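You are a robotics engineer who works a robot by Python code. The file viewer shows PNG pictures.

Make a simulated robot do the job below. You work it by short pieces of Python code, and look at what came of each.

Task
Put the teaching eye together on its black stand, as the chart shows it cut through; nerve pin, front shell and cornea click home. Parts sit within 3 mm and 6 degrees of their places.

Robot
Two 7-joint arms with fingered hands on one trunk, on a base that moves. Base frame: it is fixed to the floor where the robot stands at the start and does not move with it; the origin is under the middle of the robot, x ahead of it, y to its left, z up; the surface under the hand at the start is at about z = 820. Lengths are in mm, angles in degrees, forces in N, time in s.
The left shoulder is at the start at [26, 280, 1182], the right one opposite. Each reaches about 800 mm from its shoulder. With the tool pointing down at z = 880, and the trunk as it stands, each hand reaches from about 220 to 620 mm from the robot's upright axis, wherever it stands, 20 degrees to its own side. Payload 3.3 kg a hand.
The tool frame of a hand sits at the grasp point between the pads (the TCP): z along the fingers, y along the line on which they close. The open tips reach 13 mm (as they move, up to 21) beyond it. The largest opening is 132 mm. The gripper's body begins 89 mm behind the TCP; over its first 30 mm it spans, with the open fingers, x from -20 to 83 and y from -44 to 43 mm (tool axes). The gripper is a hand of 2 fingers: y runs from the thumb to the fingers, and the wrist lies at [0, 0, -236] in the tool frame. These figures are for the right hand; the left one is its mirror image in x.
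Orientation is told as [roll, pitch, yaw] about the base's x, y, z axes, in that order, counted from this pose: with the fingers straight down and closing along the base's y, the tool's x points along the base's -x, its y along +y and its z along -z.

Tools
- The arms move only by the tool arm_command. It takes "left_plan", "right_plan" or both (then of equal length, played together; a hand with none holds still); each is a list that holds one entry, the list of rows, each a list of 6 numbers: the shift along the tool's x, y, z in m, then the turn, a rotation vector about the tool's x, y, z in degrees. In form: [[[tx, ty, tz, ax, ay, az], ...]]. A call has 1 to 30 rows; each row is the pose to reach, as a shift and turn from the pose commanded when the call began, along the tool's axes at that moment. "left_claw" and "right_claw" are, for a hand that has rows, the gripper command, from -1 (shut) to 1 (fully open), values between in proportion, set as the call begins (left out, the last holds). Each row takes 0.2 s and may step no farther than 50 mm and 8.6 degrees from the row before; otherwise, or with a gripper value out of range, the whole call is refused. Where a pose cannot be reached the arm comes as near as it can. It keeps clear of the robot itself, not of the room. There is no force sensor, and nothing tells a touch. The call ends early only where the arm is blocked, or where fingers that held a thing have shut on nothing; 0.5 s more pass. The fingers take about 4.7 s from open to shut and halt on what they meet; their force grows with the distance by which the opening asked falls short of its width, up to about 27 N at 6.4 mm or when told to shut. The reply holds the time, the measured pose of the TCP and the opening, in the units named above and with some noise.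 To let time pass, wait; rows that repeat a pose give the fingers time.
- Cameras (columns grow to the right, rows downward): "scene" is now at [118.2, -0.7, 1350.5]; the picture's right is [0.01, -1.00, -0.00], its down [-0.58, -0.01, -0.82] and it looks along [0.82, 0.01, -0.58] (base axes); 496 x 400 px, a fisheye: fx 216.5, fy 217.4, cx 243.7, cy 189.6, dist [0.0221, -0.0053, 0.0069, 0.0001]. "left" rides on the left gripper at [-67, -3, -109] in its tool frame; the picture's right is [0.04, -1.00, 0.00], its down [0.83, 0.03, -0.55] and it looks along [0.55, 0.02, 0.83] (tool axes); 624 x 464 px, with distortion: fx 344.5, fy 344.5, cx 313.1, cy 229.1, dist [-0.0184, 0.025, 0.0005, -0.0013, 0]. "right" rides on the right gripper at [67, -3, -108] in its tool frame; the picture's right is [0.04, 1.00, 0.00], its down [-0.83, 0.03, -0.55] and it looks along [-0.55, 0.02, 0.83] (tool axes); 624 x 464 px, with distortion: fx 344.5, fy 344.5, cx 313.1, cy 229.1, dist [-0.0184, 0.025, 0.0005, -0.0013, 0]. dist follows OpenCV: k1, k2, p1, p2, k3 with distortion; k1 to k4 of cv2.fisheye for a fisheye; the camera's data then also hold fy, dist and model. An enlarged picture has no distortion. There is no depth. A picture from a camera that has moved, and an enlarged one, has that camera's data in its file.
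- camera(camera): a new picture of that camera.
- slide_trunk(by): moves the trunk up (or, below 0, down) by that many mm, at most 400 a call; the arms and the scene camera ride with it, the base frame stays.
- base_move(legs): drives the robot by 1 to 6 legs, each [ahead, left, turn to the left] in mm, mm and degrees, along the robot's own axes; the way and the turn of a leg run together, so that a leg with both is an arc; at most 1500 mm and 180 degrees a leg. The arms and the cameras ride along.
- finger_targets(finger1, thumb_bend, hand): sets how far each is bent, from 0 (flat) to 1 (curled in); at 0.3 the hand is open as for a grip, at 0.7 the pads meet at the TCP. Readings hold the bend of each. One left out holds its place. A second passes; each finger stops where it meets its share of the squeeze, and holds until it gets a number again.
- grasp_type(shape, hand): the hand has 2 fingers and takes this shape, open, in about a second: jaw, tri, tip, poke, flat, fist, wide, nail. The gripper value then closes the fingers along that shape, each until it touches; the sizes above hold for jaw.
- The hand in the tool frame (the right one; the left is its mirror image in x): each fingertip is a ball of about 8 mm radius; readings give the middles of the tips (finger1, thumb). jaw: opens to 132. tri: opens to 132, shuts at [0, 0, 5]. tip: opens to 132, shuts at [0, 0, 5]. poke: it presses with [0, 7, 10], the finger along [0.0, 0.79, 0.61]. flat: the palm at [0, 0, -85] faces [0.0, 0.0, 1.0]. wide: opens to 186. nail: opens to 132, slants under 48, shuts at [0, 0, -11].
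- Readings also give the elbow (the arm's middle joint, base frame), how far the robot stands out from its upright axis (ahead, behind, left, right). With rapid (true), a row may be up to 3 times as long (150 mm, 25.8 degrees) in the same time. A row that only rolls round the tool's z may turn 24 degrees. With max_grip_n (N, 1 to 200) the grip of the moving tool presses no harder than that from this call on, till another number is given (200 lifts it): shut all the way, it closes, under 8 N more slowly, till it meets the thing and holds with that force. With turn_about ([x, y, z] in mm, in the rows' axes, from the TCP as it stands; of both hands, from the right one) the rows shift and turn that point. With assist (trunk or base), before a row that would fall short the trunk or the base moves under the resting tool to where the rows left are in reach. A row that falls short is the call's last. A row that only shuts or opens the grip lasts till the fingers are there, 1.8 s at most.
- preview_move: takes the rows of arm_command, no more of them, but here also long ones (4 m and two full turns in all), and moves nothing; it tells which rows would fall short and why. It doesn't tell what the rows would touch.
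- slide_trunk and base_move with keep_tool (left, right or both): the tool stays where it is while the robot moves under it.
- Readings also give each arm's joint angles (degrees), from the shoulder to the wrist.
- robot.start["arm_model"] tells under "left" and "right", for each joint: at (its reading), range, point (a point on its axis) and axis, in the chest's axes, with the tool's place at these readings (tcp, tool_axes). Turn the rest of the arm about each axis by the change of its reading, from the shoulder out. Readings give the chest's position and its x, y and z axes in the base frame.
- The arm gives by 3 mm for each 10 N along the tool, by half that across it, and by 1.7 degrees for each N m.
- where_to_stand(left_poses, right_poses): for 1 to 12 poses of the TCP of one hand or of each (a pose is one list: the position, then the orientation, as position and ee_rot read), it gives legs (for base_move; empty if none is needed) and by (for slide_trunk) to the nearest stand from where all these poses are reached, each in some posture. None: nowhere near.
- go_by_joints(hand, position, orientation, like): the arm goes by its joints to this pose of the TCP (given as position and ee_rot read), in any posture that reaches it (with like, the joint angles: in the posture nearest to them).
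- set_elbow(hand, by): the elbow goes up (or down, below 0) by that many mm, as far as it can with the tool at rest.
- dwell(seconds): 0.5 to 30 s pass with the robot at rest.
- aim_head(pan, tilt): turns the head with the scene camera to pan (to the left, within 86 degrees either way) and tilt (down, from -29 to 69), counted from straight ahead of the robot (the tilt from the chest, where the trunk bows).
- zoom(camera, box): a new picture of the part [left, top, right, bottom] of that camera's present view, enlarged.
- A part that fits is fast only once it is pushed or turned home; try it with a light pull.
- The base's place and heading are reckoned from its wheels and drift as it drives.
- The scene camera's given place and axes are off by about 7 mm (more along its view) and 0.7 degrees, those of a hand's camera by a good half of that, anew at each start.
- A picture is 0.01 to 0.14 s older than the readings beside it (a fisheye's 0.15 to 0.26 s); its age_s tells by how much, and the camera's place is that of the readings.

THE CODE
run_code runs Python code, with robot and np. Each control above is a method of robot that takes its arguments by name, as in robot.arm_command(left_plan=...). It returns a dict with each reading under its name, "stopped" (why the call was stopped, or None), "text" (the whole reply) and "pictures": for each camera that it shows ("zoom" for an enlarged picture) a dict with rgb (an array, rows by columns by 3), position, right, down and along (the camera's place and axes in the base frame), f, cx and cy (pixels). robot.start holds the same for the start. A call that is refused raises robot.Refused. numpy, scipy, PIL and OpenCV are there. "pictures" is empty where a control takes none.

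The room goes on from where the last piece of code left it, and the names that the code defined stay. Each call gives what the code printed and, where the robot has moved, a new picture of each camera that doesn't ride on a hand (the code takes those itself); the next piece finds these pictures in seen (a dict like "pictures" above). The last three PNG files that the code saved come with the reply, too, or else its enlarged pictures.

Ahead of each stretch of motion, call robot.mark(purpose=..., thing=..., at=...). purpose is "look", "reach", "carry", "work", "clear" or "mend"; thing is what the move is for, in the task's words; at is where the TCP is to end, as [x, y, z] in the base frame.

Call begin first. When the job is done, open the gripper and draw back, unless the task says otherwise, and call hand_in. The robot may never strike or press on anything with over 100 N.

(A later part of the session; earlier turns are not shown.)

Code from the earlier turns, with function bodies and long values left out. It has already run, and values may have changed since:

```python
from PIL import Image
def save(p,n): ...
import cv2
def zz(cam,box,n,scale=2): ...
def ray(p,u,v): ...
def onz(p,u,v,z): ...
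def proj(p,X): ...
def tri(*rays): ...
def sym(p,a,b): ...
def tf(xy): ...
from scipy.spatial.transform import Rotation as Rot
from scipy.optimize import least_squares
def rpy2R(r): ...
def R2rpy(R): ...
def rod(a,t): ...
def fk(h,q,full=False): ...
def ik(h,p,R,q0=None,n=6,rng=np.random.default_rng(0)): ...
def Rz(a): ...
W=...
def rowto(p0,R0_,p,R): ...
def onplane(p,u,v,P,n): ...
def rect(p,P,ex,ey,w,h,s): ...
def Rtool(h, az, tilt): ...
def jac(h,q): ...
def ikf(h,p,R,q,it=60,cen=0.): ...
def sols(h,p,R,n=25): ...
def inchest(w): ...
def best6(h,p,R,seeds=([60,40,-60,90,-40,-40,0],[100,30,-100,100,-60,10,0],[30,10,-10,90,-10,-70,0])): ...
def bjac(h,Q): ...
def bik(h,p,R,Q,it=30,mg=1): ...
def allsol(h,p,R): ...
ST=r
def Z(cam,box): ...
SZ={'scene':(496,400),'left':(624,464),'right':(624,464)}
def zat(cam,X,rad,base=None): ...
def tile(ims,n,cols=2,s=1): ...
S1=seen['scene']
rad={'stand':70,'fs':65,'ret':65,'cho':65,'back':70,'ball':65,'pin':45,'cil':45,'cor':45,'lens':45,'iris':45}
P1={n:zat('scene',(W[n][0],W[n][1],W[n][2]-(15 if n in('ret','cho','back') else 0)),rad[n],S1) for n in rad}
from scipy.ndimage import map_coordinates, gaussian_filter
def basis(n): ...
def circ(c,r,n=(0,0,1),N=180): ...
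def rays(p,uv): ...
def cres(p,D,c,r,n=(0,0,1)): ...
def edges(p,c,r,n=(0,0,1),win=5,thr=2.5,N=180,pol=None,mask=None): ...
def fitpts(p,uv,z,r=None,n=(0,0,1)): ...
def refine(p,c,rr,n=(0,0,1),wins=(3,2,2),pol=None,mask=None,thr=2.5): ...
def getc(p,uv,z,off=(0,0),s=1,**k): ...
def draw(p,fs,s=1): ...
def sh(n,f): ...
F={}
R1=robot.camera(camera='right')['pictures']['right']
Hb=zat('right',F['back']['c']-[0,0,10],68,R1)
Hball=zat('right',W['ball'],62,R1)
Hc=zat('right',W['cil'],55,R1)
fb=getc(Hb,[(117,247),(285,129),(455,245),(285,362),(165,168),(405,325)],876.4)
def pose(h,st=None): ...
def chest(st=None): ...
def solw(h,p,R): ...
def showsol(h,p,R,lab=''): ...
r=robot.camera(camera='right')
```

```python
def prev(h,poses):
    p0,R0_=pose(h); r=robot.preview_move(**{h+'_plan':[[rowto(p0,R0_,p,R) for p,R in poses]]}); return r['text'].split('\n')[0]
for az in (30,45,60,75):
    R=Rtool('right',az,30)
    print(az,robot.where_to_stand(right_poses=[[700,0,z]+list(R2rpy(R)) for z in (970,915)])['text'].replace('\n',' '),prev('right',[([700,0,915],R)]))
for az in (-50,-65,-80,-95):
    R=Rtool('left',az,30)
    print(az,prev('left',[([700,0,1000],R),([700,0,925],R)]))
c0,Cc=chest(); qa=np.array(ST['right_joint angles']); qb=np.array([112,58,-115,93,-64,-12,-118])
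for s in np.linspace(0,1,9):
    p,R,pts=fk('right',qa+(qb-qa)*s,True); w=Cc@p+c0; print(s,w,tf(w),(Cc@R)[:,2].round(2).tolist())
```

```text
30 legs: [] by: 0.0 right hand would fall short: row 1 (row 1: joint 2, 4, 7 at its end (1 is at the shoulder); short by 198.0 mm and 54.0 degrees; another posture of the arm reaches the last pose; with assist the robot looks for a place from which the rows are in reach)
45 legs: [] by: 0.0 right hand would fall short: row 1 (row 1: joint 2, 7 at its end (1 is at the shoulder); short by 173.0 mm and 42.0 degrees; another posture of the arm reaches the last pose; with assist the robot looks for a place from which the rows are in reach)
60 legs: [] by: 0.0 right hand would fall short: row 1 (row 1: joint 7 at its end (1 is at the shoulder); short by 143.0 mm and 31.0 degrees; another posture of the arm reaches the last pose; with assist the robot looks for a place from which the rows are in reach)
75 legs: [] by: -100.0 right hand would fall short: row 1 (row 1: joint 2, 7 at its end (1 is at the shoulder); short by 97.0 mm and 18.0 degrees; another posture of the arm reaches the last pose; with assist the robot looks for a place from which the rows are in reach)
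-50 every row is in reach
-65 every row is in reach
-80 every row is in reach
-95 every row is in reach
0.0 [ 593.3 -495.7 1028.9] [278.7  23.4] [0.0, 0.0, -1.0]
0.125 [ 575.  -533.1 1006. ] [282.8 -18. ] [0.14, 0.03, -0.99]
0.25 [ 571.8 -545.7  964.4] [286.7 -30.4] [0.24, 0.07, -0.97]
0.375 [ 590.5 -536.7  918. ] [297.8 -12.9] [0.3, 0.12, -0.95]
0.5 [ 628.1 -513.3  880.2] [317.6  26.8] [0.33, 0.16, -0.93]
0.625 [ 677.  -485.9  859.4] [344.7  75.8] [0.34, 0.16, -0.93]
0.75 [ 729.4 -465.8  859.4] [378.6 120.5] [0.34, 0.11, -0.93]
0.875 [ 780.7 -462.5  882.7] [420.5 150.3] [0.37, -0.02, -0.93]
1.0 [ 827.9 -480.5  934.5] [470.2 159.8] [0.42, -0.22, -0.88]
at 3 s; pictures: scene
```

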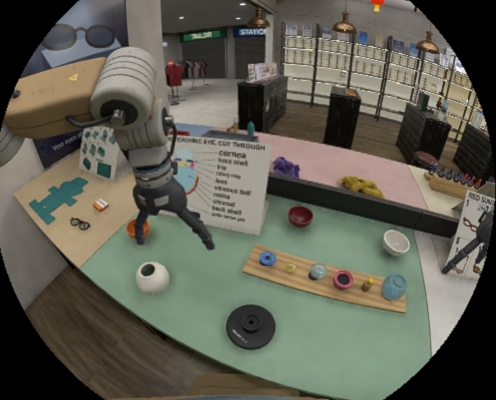

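```python
CMD={'left':pose('left'),'right':pose('right')}
def brief(r,h):
    print('t',r['time_s'],'stopped:',r['stopped'],h,r[h+'_position'],r[h+'_ee_rot'],'gap',r[h+'_finger_gap'],'bend',r[h+'_bend'],'tips',np.array(r[h+'_fingertips']).tolist(),'\n  q',r[h+'_joint angles'],'chest',r['chest position'],r['robot x, y, heading'])
Rb=Rtool('right',-40,30); pb=np.array([818,-514,1030.])
robot.mark(purpose='reach',thing='back shell',at=pb.tolist())
ST=robot.go_by_joints(hand='right',position=pb.tolist(),orientation=R2rpy(Rb).tolist(),like=[132,52,-128,92,-66,0,-112])
CMD['right']=(pb,Rb); brief(ST,'right')
R2=robot.camera(camera='right')['pictures']['right']; Hb2=zat('right',[824,-519,870],68,R2)
tile([R2,Hb2],'a.png')
```

```text
t 8.1 stopped: None right [818.7, -513.7, 1030.6] [0.1, 29.7, 140.1] gap 131.8 bend [0.3, 0.3] tips [[-0.3, 73.4, 5.1], [-0.5, -73.7, 5.5]] 
  q [132.7, 52.5, -127.1, 90.1, -73.0, -3.0, -117.3] chest [419.1, 62.1, 1182.2] [406.6, 66.6, -9.7]
at 8 s; pictures: scene, a.png
```

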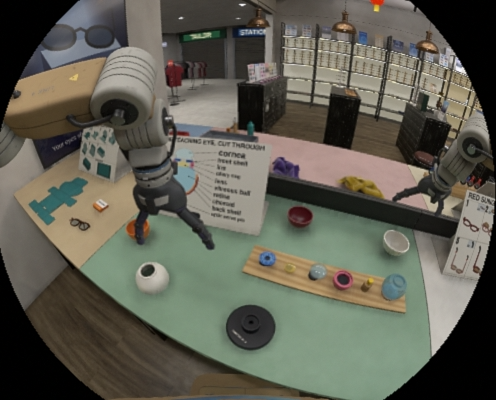

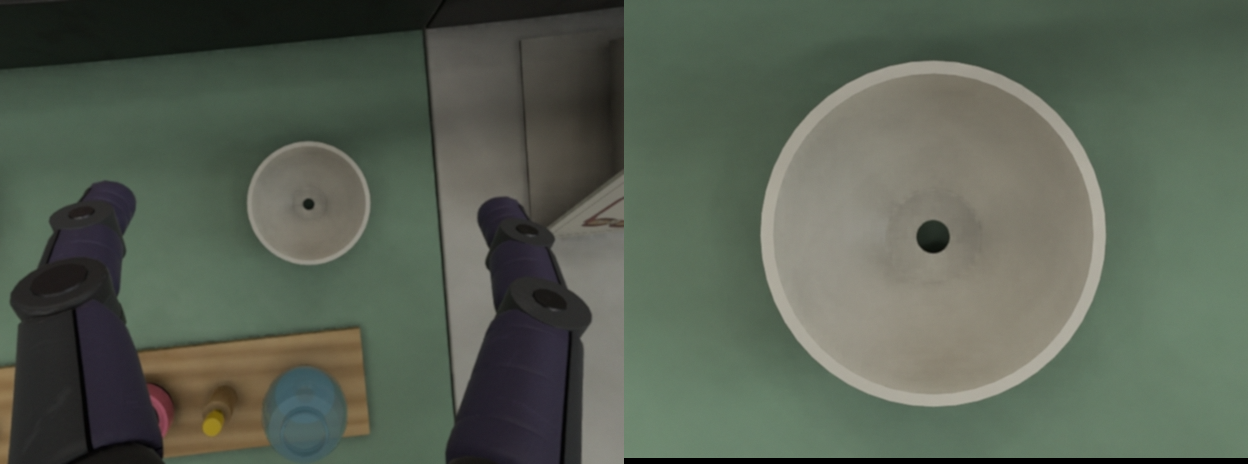

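```python
fb2=getc(Hb2,[(761,233),(933,61),(1106,233),(933,406)],876.4,off=(624,0)); sh('back',fb2)
fb2i=getc(Hb2,[(773,233),(933,73),(1093,233),(933,393)],876.4,off=(624,0)); sh('back in',fb2i)
fb2h=getc(Hb2,[(916,236),(933,220),(950,236),(933,253)],832.3,off=(624,0)); sh('hole',fb2h)
print(Hb2['position'],R2['position'])
def tips(h,st=None):
    st=st or ST; p,R=pose(h,st); return np.array(st[h+'_fingertips'])@R.T+p
ims=[]
for t in tips('right'):
    p=zat('right',t,18,R2); ims.append(draw(p,[(t,8,t-p['position']),(t,.1,t-p['position'])]))
Hpin2=zat('right',[727,-338,865],30,R2); Hball2=zat('right',[672,-400,880],50,R2)
tile(ims+[Hpin2,Hball2],'a.png')
L1=robot.camera(camera='left')['pictures']['left']; ims=[]
for t in tips('left'):
    p=zat('left',t,18,L1); ims.append(draw(p,[(t,8,t-p['position']),(t,.1,t-p['position'])]))
for t in list(tips('left'))+list(tips('right')):
    p=zat('scene',t,25,seen['scene']); ims.append(draw(p,[(t,8,t-p['position']),(t,.1,t-p['position'])]))
tile(ims,'b.png'); tile([L1],'c.png')
```

```text
back [824.15, -517.82, 876.4] r 50.38 n 180 rms 0.05
back in [824.15, -517.81, 876.4] r 46.70 n 180 rms 0.05
hole [824.09, -517.94, 832.3] r 5.57 n 180 rms 0.05
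[ 823.7 -514.1 1159.5] [ 823.7 -514.1 1159.5]
at 8 s; pictures: a.png, b.png, c.png
```

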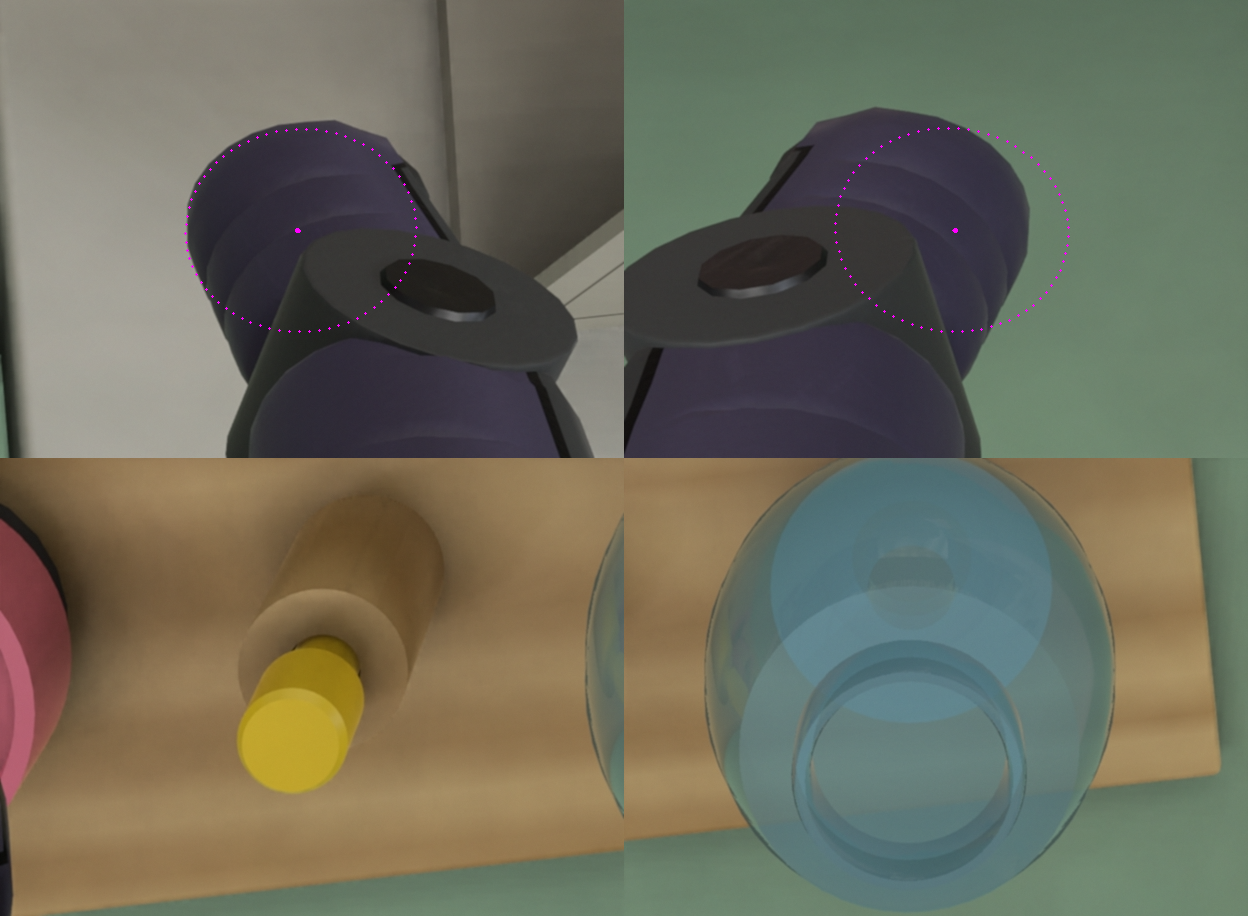

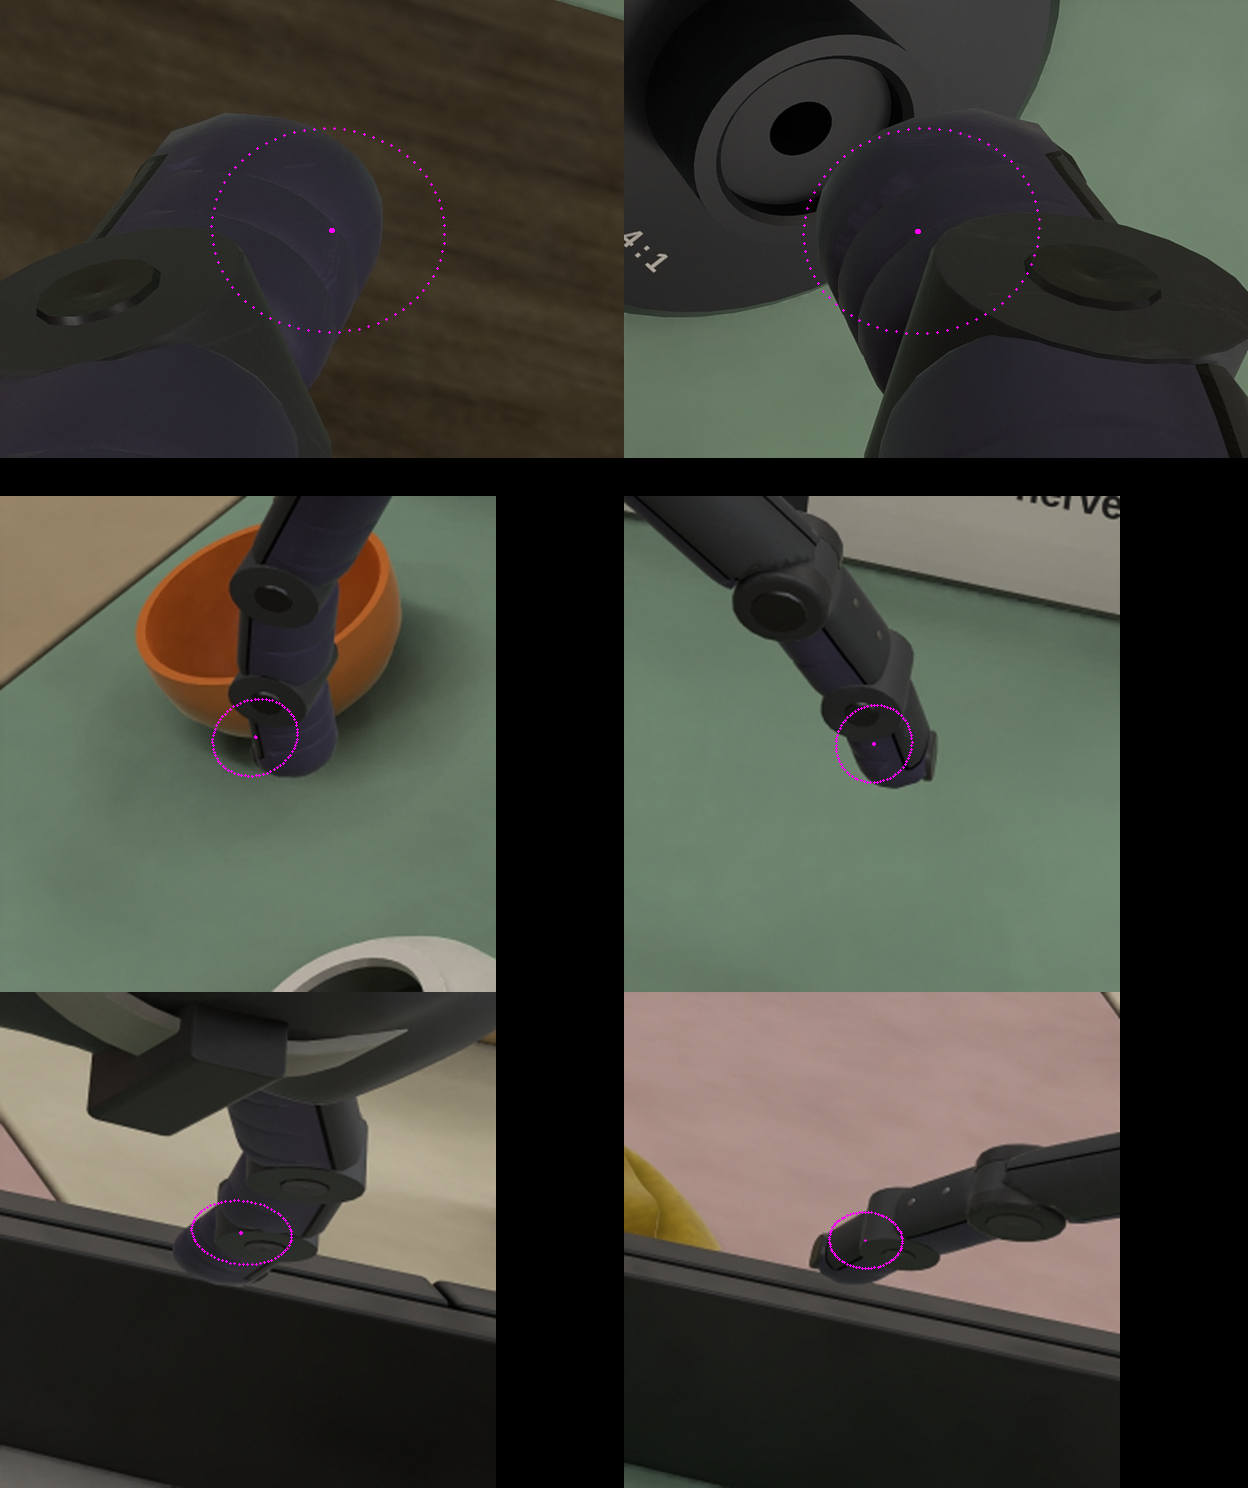

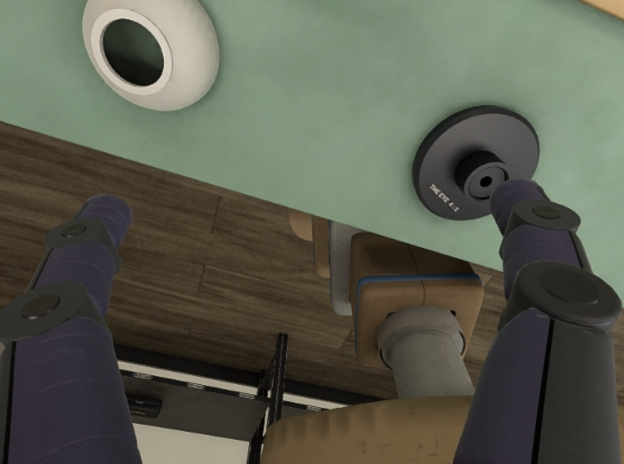

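```python
TIPOBS=[]
for t,uv in zip(tips('right'),[(300,225),(295,214)]): p=zat('right',t,18,R2); TIPOBS.append((p,uv,t))
for t,uv in zip(tips('left'),[(272,219),(311,216)]): p=zat('left',t,18,L1); TIPOBS.append((p,uv,t))
for t,uv in zip(list(tips('left'))+list(tips('right')),[(294,241),(270,253),(224,259),(228,262)]): p=zat('scene',t,25,seen['scene']); TIPOBS.append((p,uv,t))
Lst=zat('left',[700,0,860],30,L1); Lfs=zat('left',[867,252,871],35,L1)
tile([Lst,Lfs],'a.png')
fpin2=getc(Hpin2,[(241,745),(292,698),(340,745),(292,791)],873,off=(0,458)); sh('pin',fpin2)
tile([draw(Hpin2,[fpin2]),draw(P1['pin'],[F['pin']])],'b.png',s=1.3)
```

```text
pin [723.88, -332.88, 873.0] r 7.13 n 145 rms 0.06
at 8 s; pictures: a.png, b.png
```

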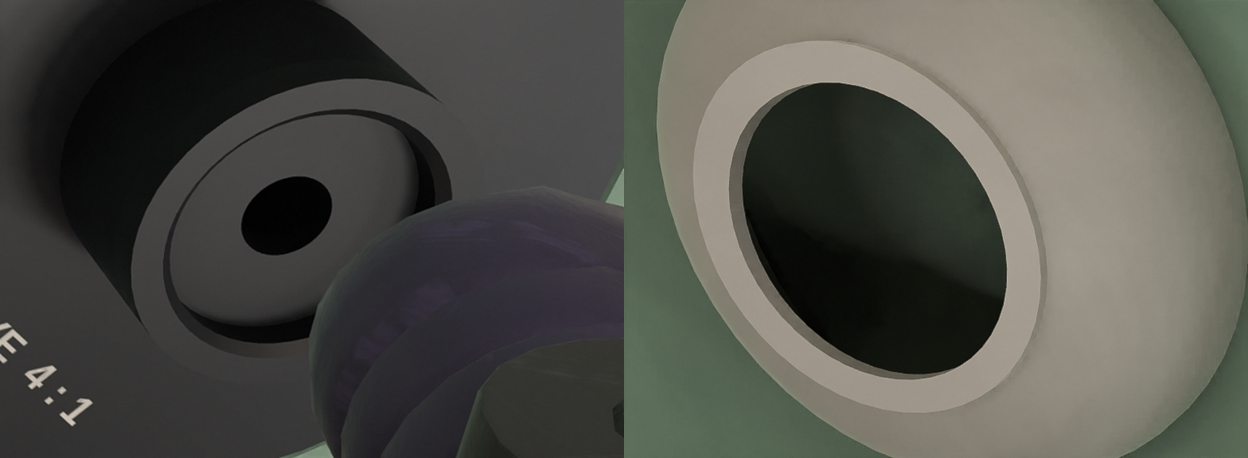

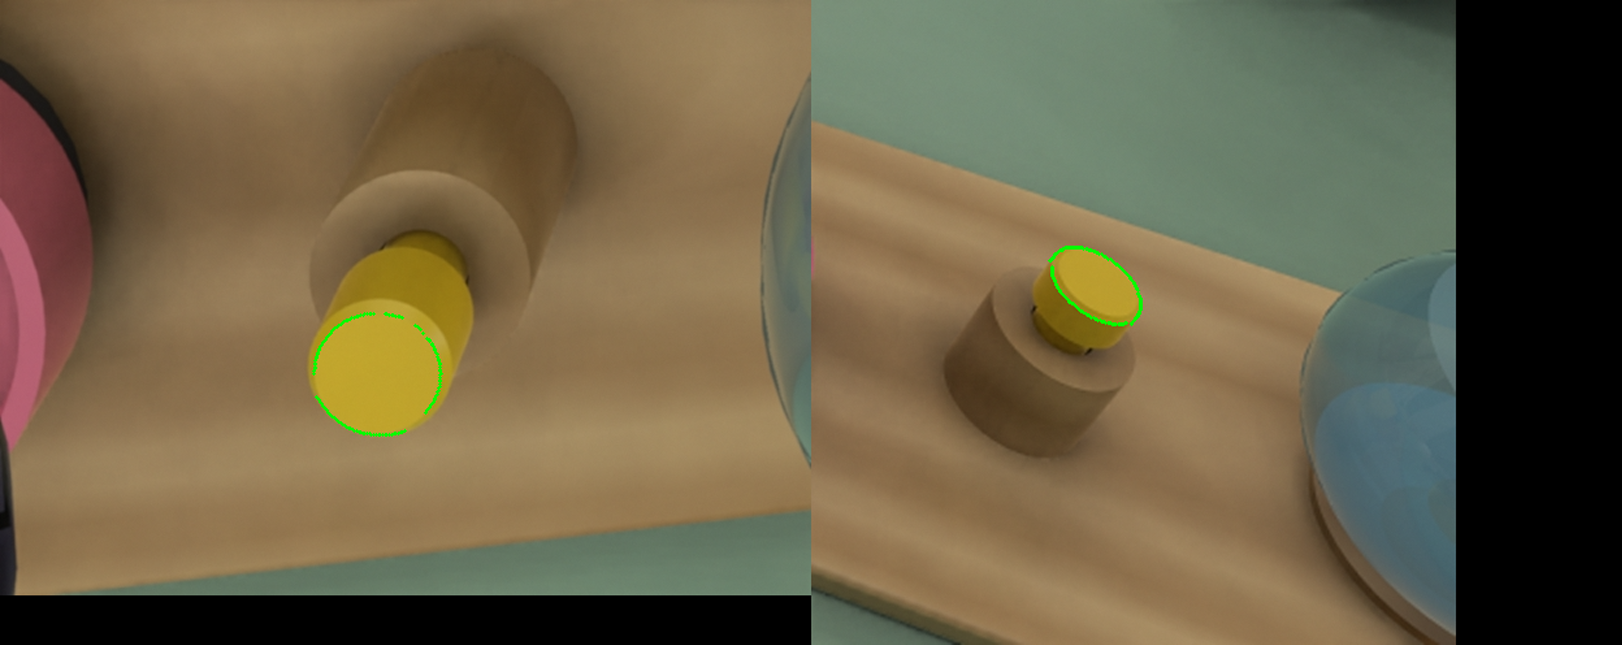

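```python
fl1=getc(Lst,[(241,222),(295,177),(332,208),(278,254)],856); fl2=getc(Lfs,[(729,190),(828,83),(1006,275),(912,379),(780,315),(950,140)],871,off=(624,0))
fl3=getc(Lst,[(164,255),(235,143),(350,109),(420,140),(200,327),(260,343)],862,thr=1.5,mask=lambda E:~((E[:,0]>305)&(E[:,1]>185)))
sh('hole',fl1); sh('fs',fl2); sh('recess',fl3)
# observation: (object, circle name, height over the object's origin, fit)
OBS=[('stand','st_top',42,F['st_top']),('stand','st_hole',36,F['st_hole']),('stand','st_hole',36,fl1),('stand','st_rec',42,fl3),
('fs','fs_in',51,F['fs_in']),('fs','fs_in',51,fl2),('cho','cho',49.6,F['cho']),('cho','cho_in',49.6,F['cho_in']),('ret','ret',52.4,F['ret']),
('back','back',56.4,F['back']),('back','back_in',56.4,F['back_in']),('back','back',56.4,fb),('back','back',56.4,fb2),('back','back_in',56.4,fb2i),
('pin','pin8',-1,F['pin']),('pin','pin7',0,fpin2),('cil','cil_in',12,F['cil_in']),('iris','iris',5.6,F['iris'])]
RPRI={'st_top':22,'st_hole':5.6,'st_rec':17.4,'fs_in':21.8,'cho':45.8,'cho_in':42.7,'ret':42.1,'ret_in':39.2,'back':50,'back_in':46.4,'pin8':8,'pin7':7,'cil_in':20,'iris':24.8}
ONT=['stand','fs','cho','ret','back']
CAL={c:np.zeros(6) for c in('scene','left','right')}
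def cM(p):
    M=np.array([p['right'],p['down'],p['along']],float).T; U,_,Vt=np.linalg.svd(M); return U@Vt
def BA(verbose=True):
    global CAL,OBJ,RAD
    objs=sorted({o[0] for o in OBS}); rs=sorted({o[1] for o in OBS}); cams=['scene','left','right']
    raw=lambda p:p.get('raw',p)
    key=lambda p:(p['cam'],)+tuple(np.round(raw(p)['position'],1))
    stops=sorted({key(o[3]['p']) for o in OBS})
    x0=np.r_[np.zeros(18),820,np.concatenate([[o[3]['c']-[0,0,o[2]] for o in OBS if o[0]==n][0] for n in objs]),[[o[3]['r'] for o in OBS if o[1]==n][0] for n in rs],np.zeros(6*len(stops))]
    io=19; ir=io+3*len(objs); iS=ir+len(rs)
    pre=[(cM(raw(o[3]['p'])),np.array(raw(o[3]['p'])['position']),cM(o[3]['p']).T@(o[3]['c']-o[3]['p']['position'])) for o in OBS]
    def res(x):
        out=[]
        for (ob,rn,hh,f),(M,o,Xc) in zip(OBS,pre):
            p=f['p']; k=cams.index(p['cam']); d=x[6*k:6*k+6]+x[iS+6*stops.index(key(p)):][:6]
            X=x[io+3*objs.index(ob):][:3]+[0,0,hh]; Y=Rot.from_rotvec(d[3:],degrees=True).inv().apply(M.T@(X-o)-d[:3])
            r=x[ir+rs.index(rn)]; L=np.linalg.norm(Y); Lc=np.linalg.norm(Xc)
            out+=list((Y/L-Xc/Lc)*L/.15)+[(r-f['r']*L/Lc)/.05]
        for p,uv,t in TIPOBS:
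            k=cams.index(p['cam']); d=x[6*k:6*k+6]; M=cM(p); Y=Rot.from_rotvec(d[3:],degrees=True).inv().apply(M.T@(t-p['position'])-d[:3])
            D=M.T@rays(p,[uv])[0]; out+=list((Y-D*np.linalg.norm(Y))/(1.2 if k==0 else .5))
        for k in range(3): out+=list(x[6*k:6*k+3]/(5 if k==0 else 2.5))+list(x[6*k+3:6*k+6]/(.5 if k==0 else .3))
        out.append((x[18]-820)/3)
        for n in objs:
            if n in ONT: out.append((x[io+3*objs.index(n)+2]-x[18])/.4)
        for n in rs:
            if n in RPRI: out.append((x[ir+rs.index(n)]-RPRI[n])/.4)
        s=x[iS:].reshape(-1,6); out+=list((s/[.3,.3,.3,.08,.08,.08]).ravel())
        return np.array(out)
    s=least_squares(res,x0,loss='soft_l1',f_scale=2); x=s.x
    CAL={c:x[6*k:6*k+6] for k,c in enumerate(cams)}; OBJ={n:x[io+3*i:io+3*i+3] for i,n in enumerate(objs)}; RAD={n:x[ir+i] for i,n in enumerate(rs)}
    if verbose:
        print('cost',round(s.cost,1),'table',x[18].round(2)); 
        for c in CAL: print(c,CAL[c].round(2).tolist())
        for n in OBJ: print(n,OBJ[n].round(2).tolist())
        print({n:round(float(v),2) for n,v in RAD.items()}); print('stop noise max',np.abs(x[iS:].reshape(-1,6)).max(0).round(2).tolist())
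BA()
```

```text
hole [700.59, 0.56, 856.0] r 5.81 n 180 rms 0.03
fs [870.11, 264.97, 871.0] r 22.29 n 180 rms 0.05
recess [701.58, 1.2, 862.0] r 16.84 n 105 rms 0.10
cost 17.4 table 820.08
scene [0.22, -4.87, -10.62, -0.1, -0.38, -0.12]
left [1.6, 0.53, 5.13, -0.07, 0.0, 0.18]
right [1.07, 0.85, 2.54, 0.11, 0.05, -0.19]
back [823.11, -518.5, 820.08]
cho [1029.17, -232.67, 820.08]
cil [763.32, -273.04, 837.84]
fs [866.55, 261.44, 820.14]
iris [888.42, -81.89, 839.04]
pin [723.67, -336.6, 874.32]
ret [1049.28, 330.78, 820.09]
stand [698.73, 1.58, 820.01]
{'back': 49.92, 'back_in': 46.3, 'cho': 45.84, 'cho_in': 42.71, 'cil_in': 20.0, 'fs_in': 21.93, 'iris': 24.8, 'pin7': 7.02, 'pin8': 8.01, 'ret': 42.19, 'st_hole': 5.71, 'st_rec': 16.66, 'st_top': 22.01}
stop noise max [0.03, 0.04, 0.05, 0.01, 0.01, 0.03]
at 8 s; pictures: none, as the robot has not moved
```

```python
def fix(p,cam):
    if 'raw' in p: return p
    p['cam']=cam; p['raw']={k:np.array(p[k],float) for k in('position','right','down','along')}
    M=cM(p); d=CAL[cam]; M2=M@Rot.from_rotvec(d[3:],degrees=True).as_matrix()
    p['position']=p['raw']['position']+M@d[:3]; p['right'],p['down'],p['along']=M2.T; return p
def cam(c): return fix(robot.camera(camera=c)['pictures'][c],c)
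def zc(c,X,rad): return fix(zat(c,X,rad,cam(c)),c)
def path(h,wps,v=35,w=7,blend=30,n=None,ease=True):
    pts=[CMD[h]]+[(np.array(p,float),R) for p,R in wps]
    def lerp(a,b,s): return a[0]+(b[0]-a[0])*s, Rot.from_rotvec(Rot.from_matrix(b[1]@a[1].T).as_rotvec()*s).as_matrix()@a[1]
    dense=[pts[0]]; cur=pts[0]
    for i in range(1,len(pts)):
        if i<len(pts)-1:
            bl=blend[i-1] if hasattr(blend,'__len__') else blend
            l1=np.linalg.norm(pts[i][0]-pts[i-1][0])+1e-6; l2=np.linalg.norm(pts[i+1][0]-pts[i][0])+1e-6
            A=lerp(pts[i],pts[i-1],min(.5,bl/l1)); B=lerp(pts[i],pts[i+1],min(.5,bl/l2))
            dense+=[lerp(cur,A,s) for s in np.linspace(0,1,21)[1:]]+[lerp(lerp(A,pts[i],s),lerp(pts[i],B,s),s) for s in np.linspace(0,1,21)[1:]]; cur=B
        else: dense+=[lerp(cur,pts[i],s) for s in np.linspace(0,1,21)[1:]]
    ds=[max(np.linalg.norm(b[0]-a[0])/v,np.degrees(Rot.from_matrix(b[1]@a[1].T).magnitude())/w)+1e-9 for a,b in zip(dense,dense[1:])]
    S=np.r_[0,np.cumsum(ds)]; N=n or max(1,int(np.ceil(S[-1]+(1.4 if ease and S[-1]>1 else 0))))
    wt=np.ones(N)
    if ease and N>=3: wt=np.minimum(1,np.minimum(np.arange(N)+1,N-np.arange(N))/2.3)
    T=np.cumsum(wt)/wt.sum()*S[-1]; out=[]
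    for t in T:
        k=min(np.searchsorted(S,t),len(S)-1); k=max(k,1); out.append(lerp(dense[k-1],dense[k],min(1,(t-S[k-1])/(S[k]-S[k-1]))))
    out[-1]=pts[-1]; return out
def run(plans,gaps={},grip=None,check=True,quiet=False):
    global ST
    N=max(len(v) for v in plans.values()); kw={}
    for h,ps in plans.items():
        ps=ps+[ps[-1]]*(N-len(ps)); kw[h+'_plan']=[[[float(x) for x in rowto(CMD[h][0],CMD[h][1],p,R)] for p,R in ps]]
    if check:
        t=robot.preview_move(**kw)['text']
        if 'short' in t: raise RuntimeError(t)
    for h,g in gaps.items():
        if g is not None: kw[h+'_claw']=float(np.clip(2*g/132-1,-1,1))
    if grip: kw['max_grip_n']=grip
    ST=robot.arm_command(**kw)
    for h,ps in plans.items():
        CMD[h]=ps[-1] if not ST['stopped'] else pose(h)
        if not quiet:
            brief(ST,h); p,R=pose(h); print('  rows',N,'err',(p-ps[-1][0]).round(2).tolist(),Rot.from_matrix(R@ps[-1][1].T).as_rotvec(degrees=True).round(2).tolist())
    if ST['stopped']: print(ST['text'])
    return ST
def mv(h,wps,gap=None,grip=None,**k): return run({h:path(h,wps,**k)},{h:gap},grip)
def claw(h,gap,grip=None,n=1): return run({h:[CMD[h]]*n},{h:gap},grip,check=False)
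def shift(h,d,**k): return mv(h,[(CMD[h][0]+np.array(d,float),CMD[h][1])],**k)
g=np.r_[OBJ['back'][:2],870]-11*Rb[:,2]
robot.mark(purpose='reach',thing='back shell',at=g.tolist())
mv('right',[(g+[0,0,60],Rb),(g,Rb)],gap=113,v=28)
p=zc('right',np.r_[OBJ['back'][:2],876],75); f=refine(p,np.r_[OBJ['back'][:2],876.4],46.3,wins=(6,3,2),pol=(1,1,1)); sh('back in',f)
print(tips('right'),tips('right').mean(0))
q=zc('scene',np.r_[OBJ['back'][:2],876],90)
tile([draw(p,[f]+[(t,8,t-p['position']) for t in tips('right')]),draw(q,[(t,8,t-q['position']) for t in tips('right')])],'a.png',s=1.3)
```

```text
t 10.0 stopped: None right [818.8, -514.8, 880.3] [0.1, 29.7, 140.1] gap 112.4 bend [0.36, 0.36] tips [[-0.1, 64.8, 6.4], [-0.3, -64.6, 5.1]] 
  q [108.2, 56.3, -124.1, 90.8, -56.1, -18.0, -117.9] chest [418.2, 62.2, 1183.8] [406.6, 66.6, -9.7]
  rows 7 err [-0.09, 0.16, 0.77] [0.13, 0.29, 0.05]
back in [822.51, -512.1, 876.4] r 50.85 n 1 rms 0.00
[[ 779.5 -566.5  874.8]
 [ 862.  -466.7  875.6]] [ 820.8 -516.6  875.2]
at 10 s; pictures: scene, a.png
```

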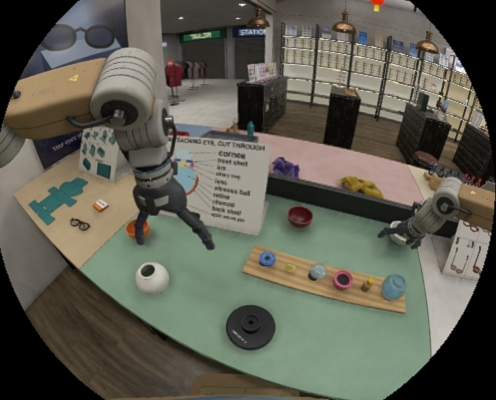

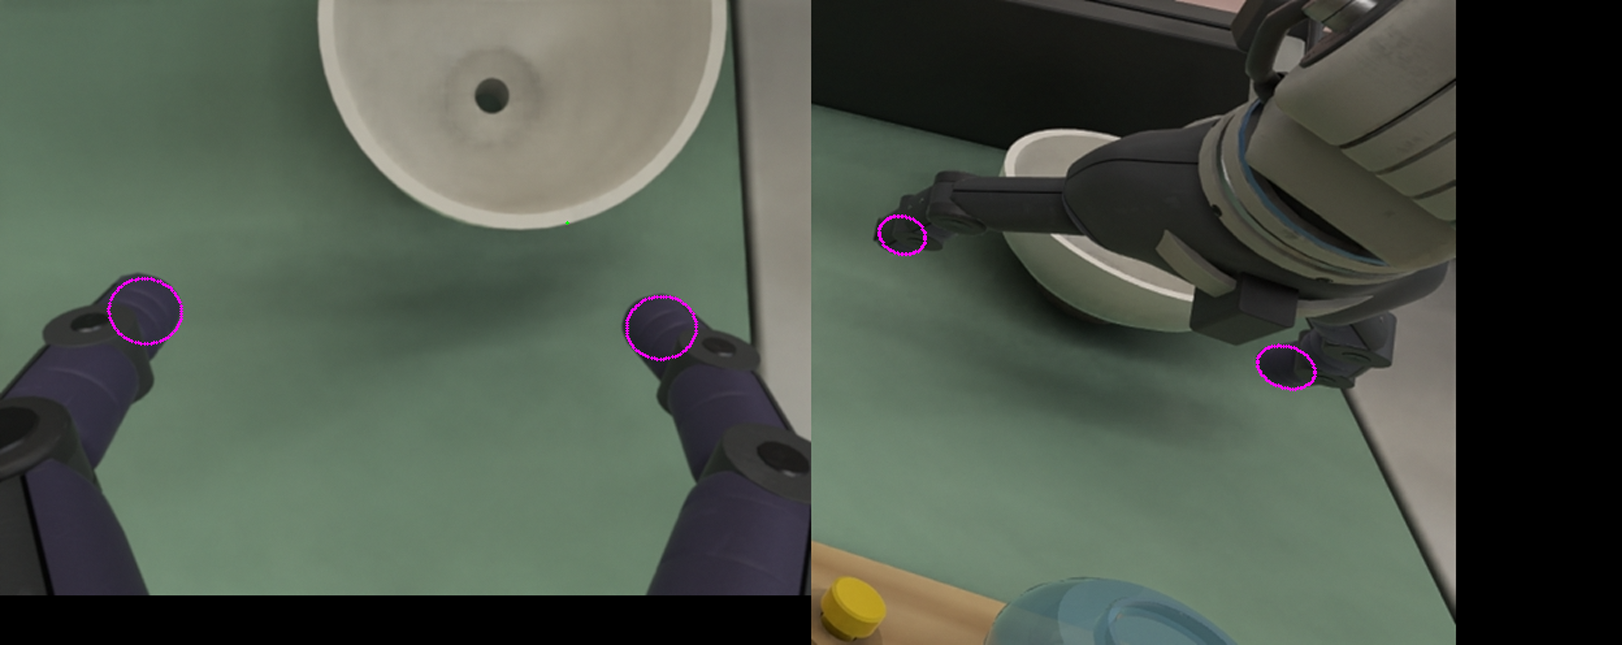

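```python
R3=cam('right'); Hb3=fix(Z('right',[180,0,520,200]),'right'); S2=cam('scene')
tile([R3,Hb3],'a.png')
chk={n:zc('scene',OBJ[n]+[0,0,30],70) for n in('stand','cho','fs','ret')}
tile([draw(chk['stand'],[(OBJ['stand']+[0,0,42],22)]),draw(chk['cho'],[(OBJ['cho']+[0,0,49.6],45.8)]),draw(chk['fs'],[(OBJ['fs']+[0,0,51],21.9)]),draw(chk['ret'],[(OBJ['ret']+[0,0,52.4],42.2)])],'b.png')
print(ST['text'])
```

```text
time_s: 10.0
left_position: [808.5, 143.1, 1042.1]
left_ee_rot: [0.2, 0.1, -10.1]
left_finger_gap: 131.9
left_shape: jaw
left_bend: [0.3, 0.3]
left_fingertips: [[0.1, 74.0, 5.4], [-0.5, -74.8, 5.4]]
left_joint angles: [128.3, 14.2, -105.7, 96.1, -80.4, 34.4, -100.1]
left_elbow: [724.1, 340.6, 1350.0]
right_position: [818.8, -514.8, 880.3]
right_ee_rot: [0.1, 29.7, 140.1]
right_finger_gap: 112.4
right_shape: jaw
right_bend: [0.36, 0.36]
right_fingertips: [[-0.1, 64.8, 6.4], [-0.3, -64.6, 5.1]]
right_joint angles: [108.2, 56.3, -124.1, 90.8, -56.1, -18.0, -117.9]
right_elbow: [519.6, -468.2, 1221.9]
right joints allow a turn about the tool's z of: [300.0, -60.0]
trunk travel left (down, up): [-464.0, 297.0]
robot x, y, heading: [406.6, 66.6, -9.7]
stands out: [555.0, 310.0, 384.0, 583.0]
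chest position: [418.2, 62.2, 1183.8]
chest axes: [[0.984, -0.1754, -0.0328], [0.1755, 0.9845, 0.0015], [0.032, -0.0072, 0.9995]]
head pan, tilt: [0.9, 35.0]
at 10 s; pictures: a.png, b.png
```

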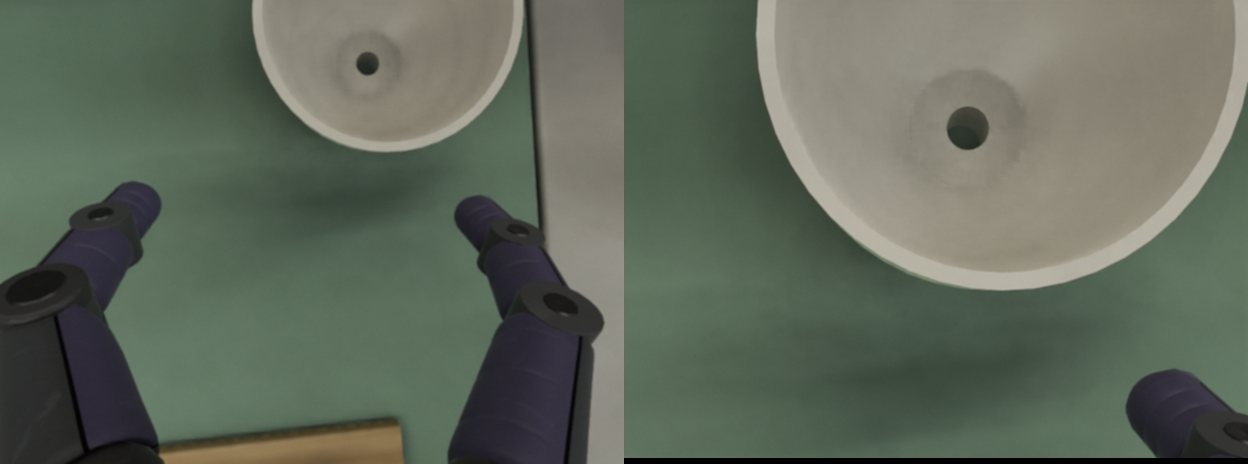

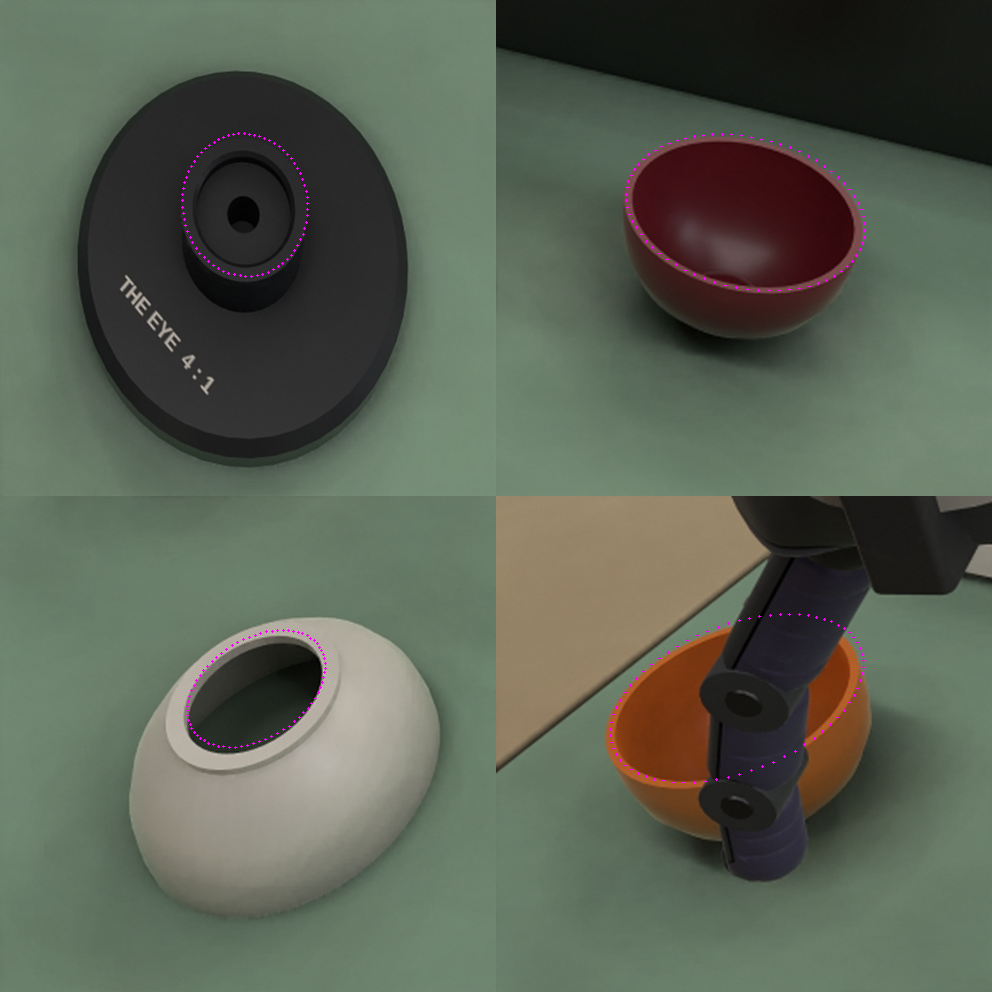

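```python
f3=getc(Hb3,[(757,30),(790,160),(880,257),(1005,290),(1150,245),(1240,135)],876.4,off=(624,0)); sh('rim',f3)
f3i=getc(Hb3,[(775,30),(807,152),(890,241),(1005,271),(1140,228),(1225,120)],876.4,off=(624,0)); sh('rim in',f3i)
f3h=getc(Hb3,[(946,128),(968,106),(989,128),(968,150)],832.3,off=(624,0)); sh('hole',f3h)
print(S2['raw'],S1['position'],S1['along'].round(4).tolist(),S2['raw']['along'].round(4).tolist(),S2['age_s'],chk['stand']['raw']['position'],chk['stand']['age_s'])
f=getc(chk['stand'],[(243,196),(227,214),(259,214),(243,233)],856,thr=1); sh('st hole',f)
f=getc(chk['fs'],[(188,727),(218,753),(322,668),(292,644),(285,730)],871,off=(0,496)); sh('fs',f)
print(onz(R3,400,419,828),onz(fix(R2,'right'),360,329,828))
```

```text
rim [860.4, -582.87, 876.4] r 49.55 n 87 rms 0.07
rim in [860.45, -583.0, 876.4] r 45.99 n 94 rms 0.09
hole [860.63, -583.45, 832.3] r 5.64 n 180 rms 0.03
{'position': array([ 524.9,   44.6, 1351.1]), 'right': array([-0.2, -1. , -0. ]), 'down': array([-0.6,  0.1, -0.8]), 'along': array([ 0.8, -0.1, -0.6])} [ 525.8   44.4 1350.4] [0.8065, -0.1305, -0.5767] [0.8066, -0.1305, -0.5765] 0.177 [ 524.9   44.6 1351.1] 0.177
st hole [697.19, 2.28, 856.0] r 5.70 n 180 rms 0.03
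fs [862.83, 261.21, 871.0] r 20.28 n 103 rms 0.18
[ 701.8 -486.3  828. ] [ 695.5 -483.7  828. ]
at 10 s; pictures: none, as the robot has not moved
```

```python
p=fix(Z('right',[350,390,450,464]),'right'); tile([p],'a.png')
Hball2=fix(Hball2,'right'); print(onz(Hball2,1220-624,772-458,828))
pc=p
for az in (-55,-45,-40,-30):
    for z in (940,875): showsol('right',[858,-581,z],Rtool('right',az,30),'back %d %d'%(az,z))
print(tf([860.5,-583.3]), 'chart foot corners',[tf(onz(R2,u,v,z)) for u,v,z in[(521,39,821),(529,230,821),(555,232,821)]],'wall',tf(onz(R2,423,31,820)))
```

```text
[ 604.3 -426.5  828. ]
back -55 940 | 21 [103, -1, 108, 64, 50, 7, -24] | 5 [77, 3, 44, 48, 79, -40, 14] | 4 [69, 39, -18, 48, -80, -70, -163] | 22 [55, 23, -6, 62, 54, -92, 71]
back -55 875 | 26 [97, 44, -116, 55, -58, -10, -121] | 15 [68, 44, -42, 49, -69, -51, -156] | 35 [50, 16, 5, 59, 49, -79, 71]
back -45 940 | 25 [109, 3, 121, 68, 43, 8, -45] | 3 [73, 46, -37, 51, -80, -50, -162] | 24 [55, 21, 2, 63, 58, -91, 52]
back -45 875 | 30 [98, 49, -116, 60, -53, -9, -131] | 3 [63, 46, -35, 53, -68, -48, -168] | 34 [48, 16, 13, 64, 42, -81, 62]
back -40 940 | 26 [107, 3, 116, 67, 49, 4, -47] | 1 [69, 46, -27, 52, -80, -52, -171] | 24 [56, 20, 6, 64, 58, -91, 44]
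back -40 875 | 30 [95, 52, -109, 61, -53, -10, -140] | 34 [44, 27, 18, 65, -42, -80, 134]
back -30 940 | 24 [109, 54, -120, 65, -55, 0, -147] | 24 [57, 18, 13, 63, 58, -91, 29]
back -30 875 | 26 [92, 6, 102, 58, 58, -15, -43] | 1 [58, 47, -24, 53, -68, -44, 171] | 36 [45, 27, 25, 62, -48, -79, 124]
[552.   89.6] chart foot corners [array([621.9, -95.5]), array([437.4, -91.5]), array([ 432.6, -117.5])] wall [639.   -2.2]
at 10 s; pictures: a.png
```

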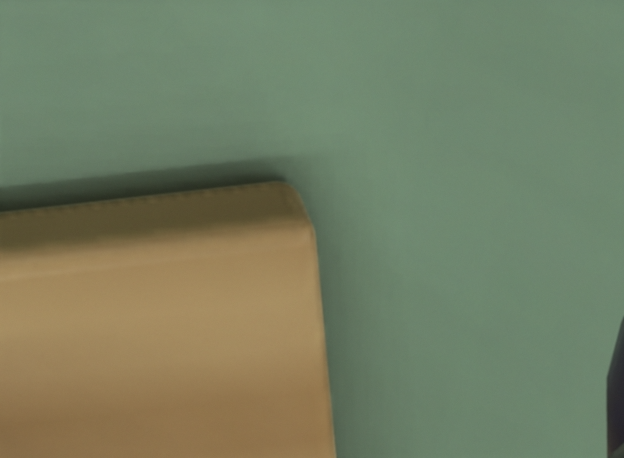

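```python
TZ=5.6
cb=np.array([860.6,-583.4]); g=np.r_[cb,869.3]-TZ*Rb[:,2]; fw=np.array([np.cos(np.radians(-40)),np.sin(np.radians(-40)),0])
robot.mark(purpose='reach',thing='back shell',at=g.tolist())
mv('right',[(g-50*fw,Rb),(g,Rb)],v=18,blend=14)
p=zc('right',np.r_[cb,876],75); f=refine(p,np.r_[cb,876.4],46.3,wins=(6,3,2),pol=(1,1,1)); sh('back in',f)
print(tips('right').mean(0))
tile([draw(p,[f]+[(t,8,t-p['position']) for t in tips('right')])],'a.png',s=1.3)
```

```text
t 11.8 stopped: None right [857.5, -581.2, 874.6] [0.1, 29.7, 140.1] gap 112.7 bend [0.36, 0.36] tips [[-0.1, 64.8, 6.4], [-0.3, -64.6, 5.1]] 
  q [101.0, 50.5, -121.1, 63.7, -49.8, -5.7, -134.1] chest [418.5, 62.0, 1183.6] [406.6, 66.6, -9.7]
  rows 7 err [-0.96, 0.4, 0.45] [0.13, 0.29, 0.05]
back in [859.87, -583.89, 876.4] r 46.02 n 153 rms 0.06
[ 859.5 -583.   869.5]
at 12 s; pictures: scene, a.png
```

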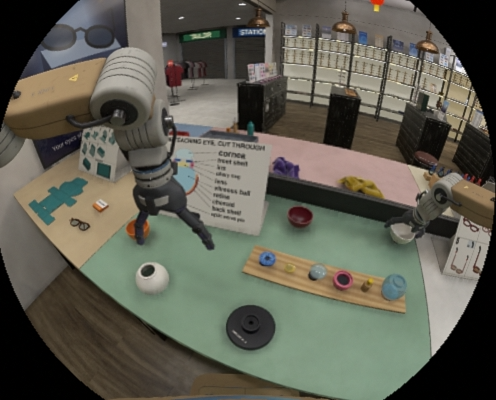

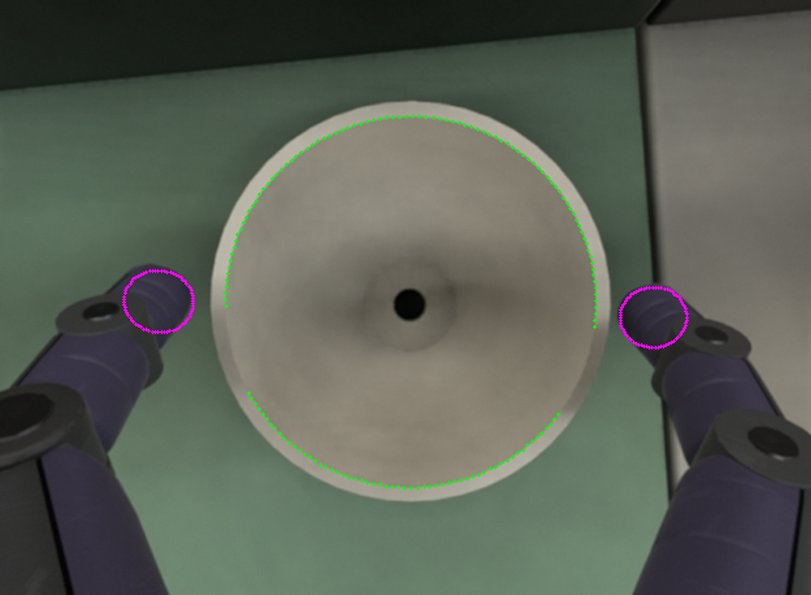

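```python
OBS+=[('back2','back_in',56.4,f),('back2','back_in',56.4,f3i)]; ONT.append('back2')
claw('right',0,grip=10)
def fit5(fs,dims,c0,n0=(0,0,1)):
    # fs: fits (edge points); dims: (radius,height along axis) for each. returns origin and axis
    Ds=[rays(f['p'],f['E']) for f in fs]; n0=np.array(n0,float)
    def res(x):
        n=np.array([x[3],x[4],1.]); n/=np.linalg.norm(n)
        return np.concatenate([cres(f['p'],D,x[:3]+n*hh,r,n) for f,D,(r,hh) in zip(fs,Ds,dims)])
    s=least_squares(res,np.r_[c0,n0[:2]/n0[2]],loss='cauchy',f_scale=.15); n=np.array([s.x[3],s.x[4],1.]); n/=np.linalg.norm(n)
    print('  origin',s.x[:3].round(2).tolist(),'lean x,y deg',np.degrees(n[:2]).round(2).tolist(),'rms %.3f'%np.sqrt((s.fun**2).mean()))
    return s.x[:3],n
p=zc('right',np.r_[cb,876],62); f=refine(p,np.r_[cb,876.4],46.3,wins=(10,4,2),pol=(1,1,1)); sh('back in',f)
ph=zc('right',np.r_[cb,832],14); fh=refine(ph,np.r_[f['c'][:2],832.3],5.7,wins=(20,6,3),pol=(1,1,1)); sh('hole',fh)
fit5([f,fh],[(46.3,56.4),(5.7,12.3)],np.r_[cb,820])
tile([draw(p,[f]+[(t,8,t-p['position']) for t in tips('right')]),draw(ph,[fh])],'a.png')
```

```text
t 13.5 stopped: None right [858.0, -581.0, 874.2] [0.1, 29.8, 140.1] gap 91.6 bend [0.43, 0.42] tips [[-0.2, 53.7, 5.0], [-0.3, -55.9, 4.6]] 
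  q [101.0, 50.4, -121.1, 63.6, -49.7, -5.8, -134.0] chest [418.5, 62.0, 1183.6] [406.6, 66.6, -9.7]
  rows 1 err [-0.46, 0.6, 0.05] [0.06, 0.21, 0.05]
back in [861.28, -581.45, 876.4] r 45.96 n 146 rms 0.05
hole [861.02, -581.81, 832.3] r 5.33 n 171 rms 0.04
  origin [861.4, -582.09, 819.1] lean x,y deg [-0.19, 0.95] rms 0.299
at 13 s; pictures: scene, a.png
```

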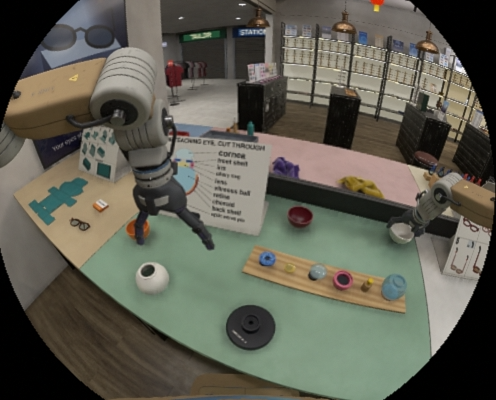

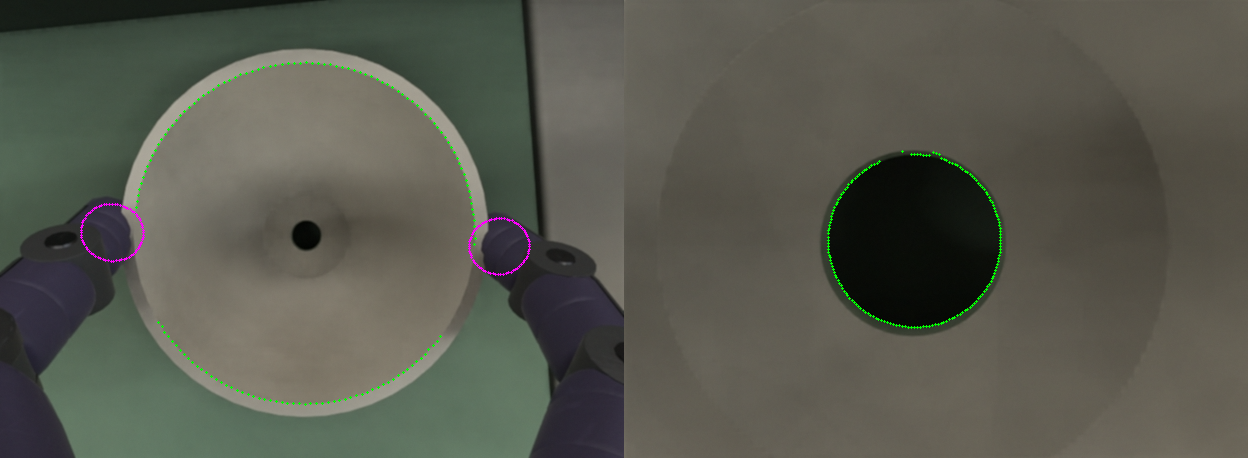

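```python
def inhand(h,X): p,R=pose(h); return R.T@(np.array(X,float)-p)
o_,n_=fit5([f,fh],[(46.3,56.4),(5.7,0)],np.r_[cb,820])
HB=inhand('right',np.r_[o_[:2],820])
SC=OBJ['stand'].copy()
for az in (30,40,50,60):
    Rs=Rtool('right',az,30); t=SC+[0,0,52]-Rs@HB; p0=CMD['right'][0]
    ps=path('right',[(p0+[-10,10,115],Rb),(t+[0,0,55],Rs),(t,Rs),(t-[0,0,18],Rs)],v=42,w=7.5,blend=45)
    print(az,len(ps),prev('right',ps))
```

```text
origin [860.86, -581.74, 819.1] lean x,y deg [0.6, 0.44] rms 0.058
30 20 every row is in reach
40 20 every row is in reach
50 20 every row is in reach
60 20 every row is in reach
at 13 s; pictures: scene
```

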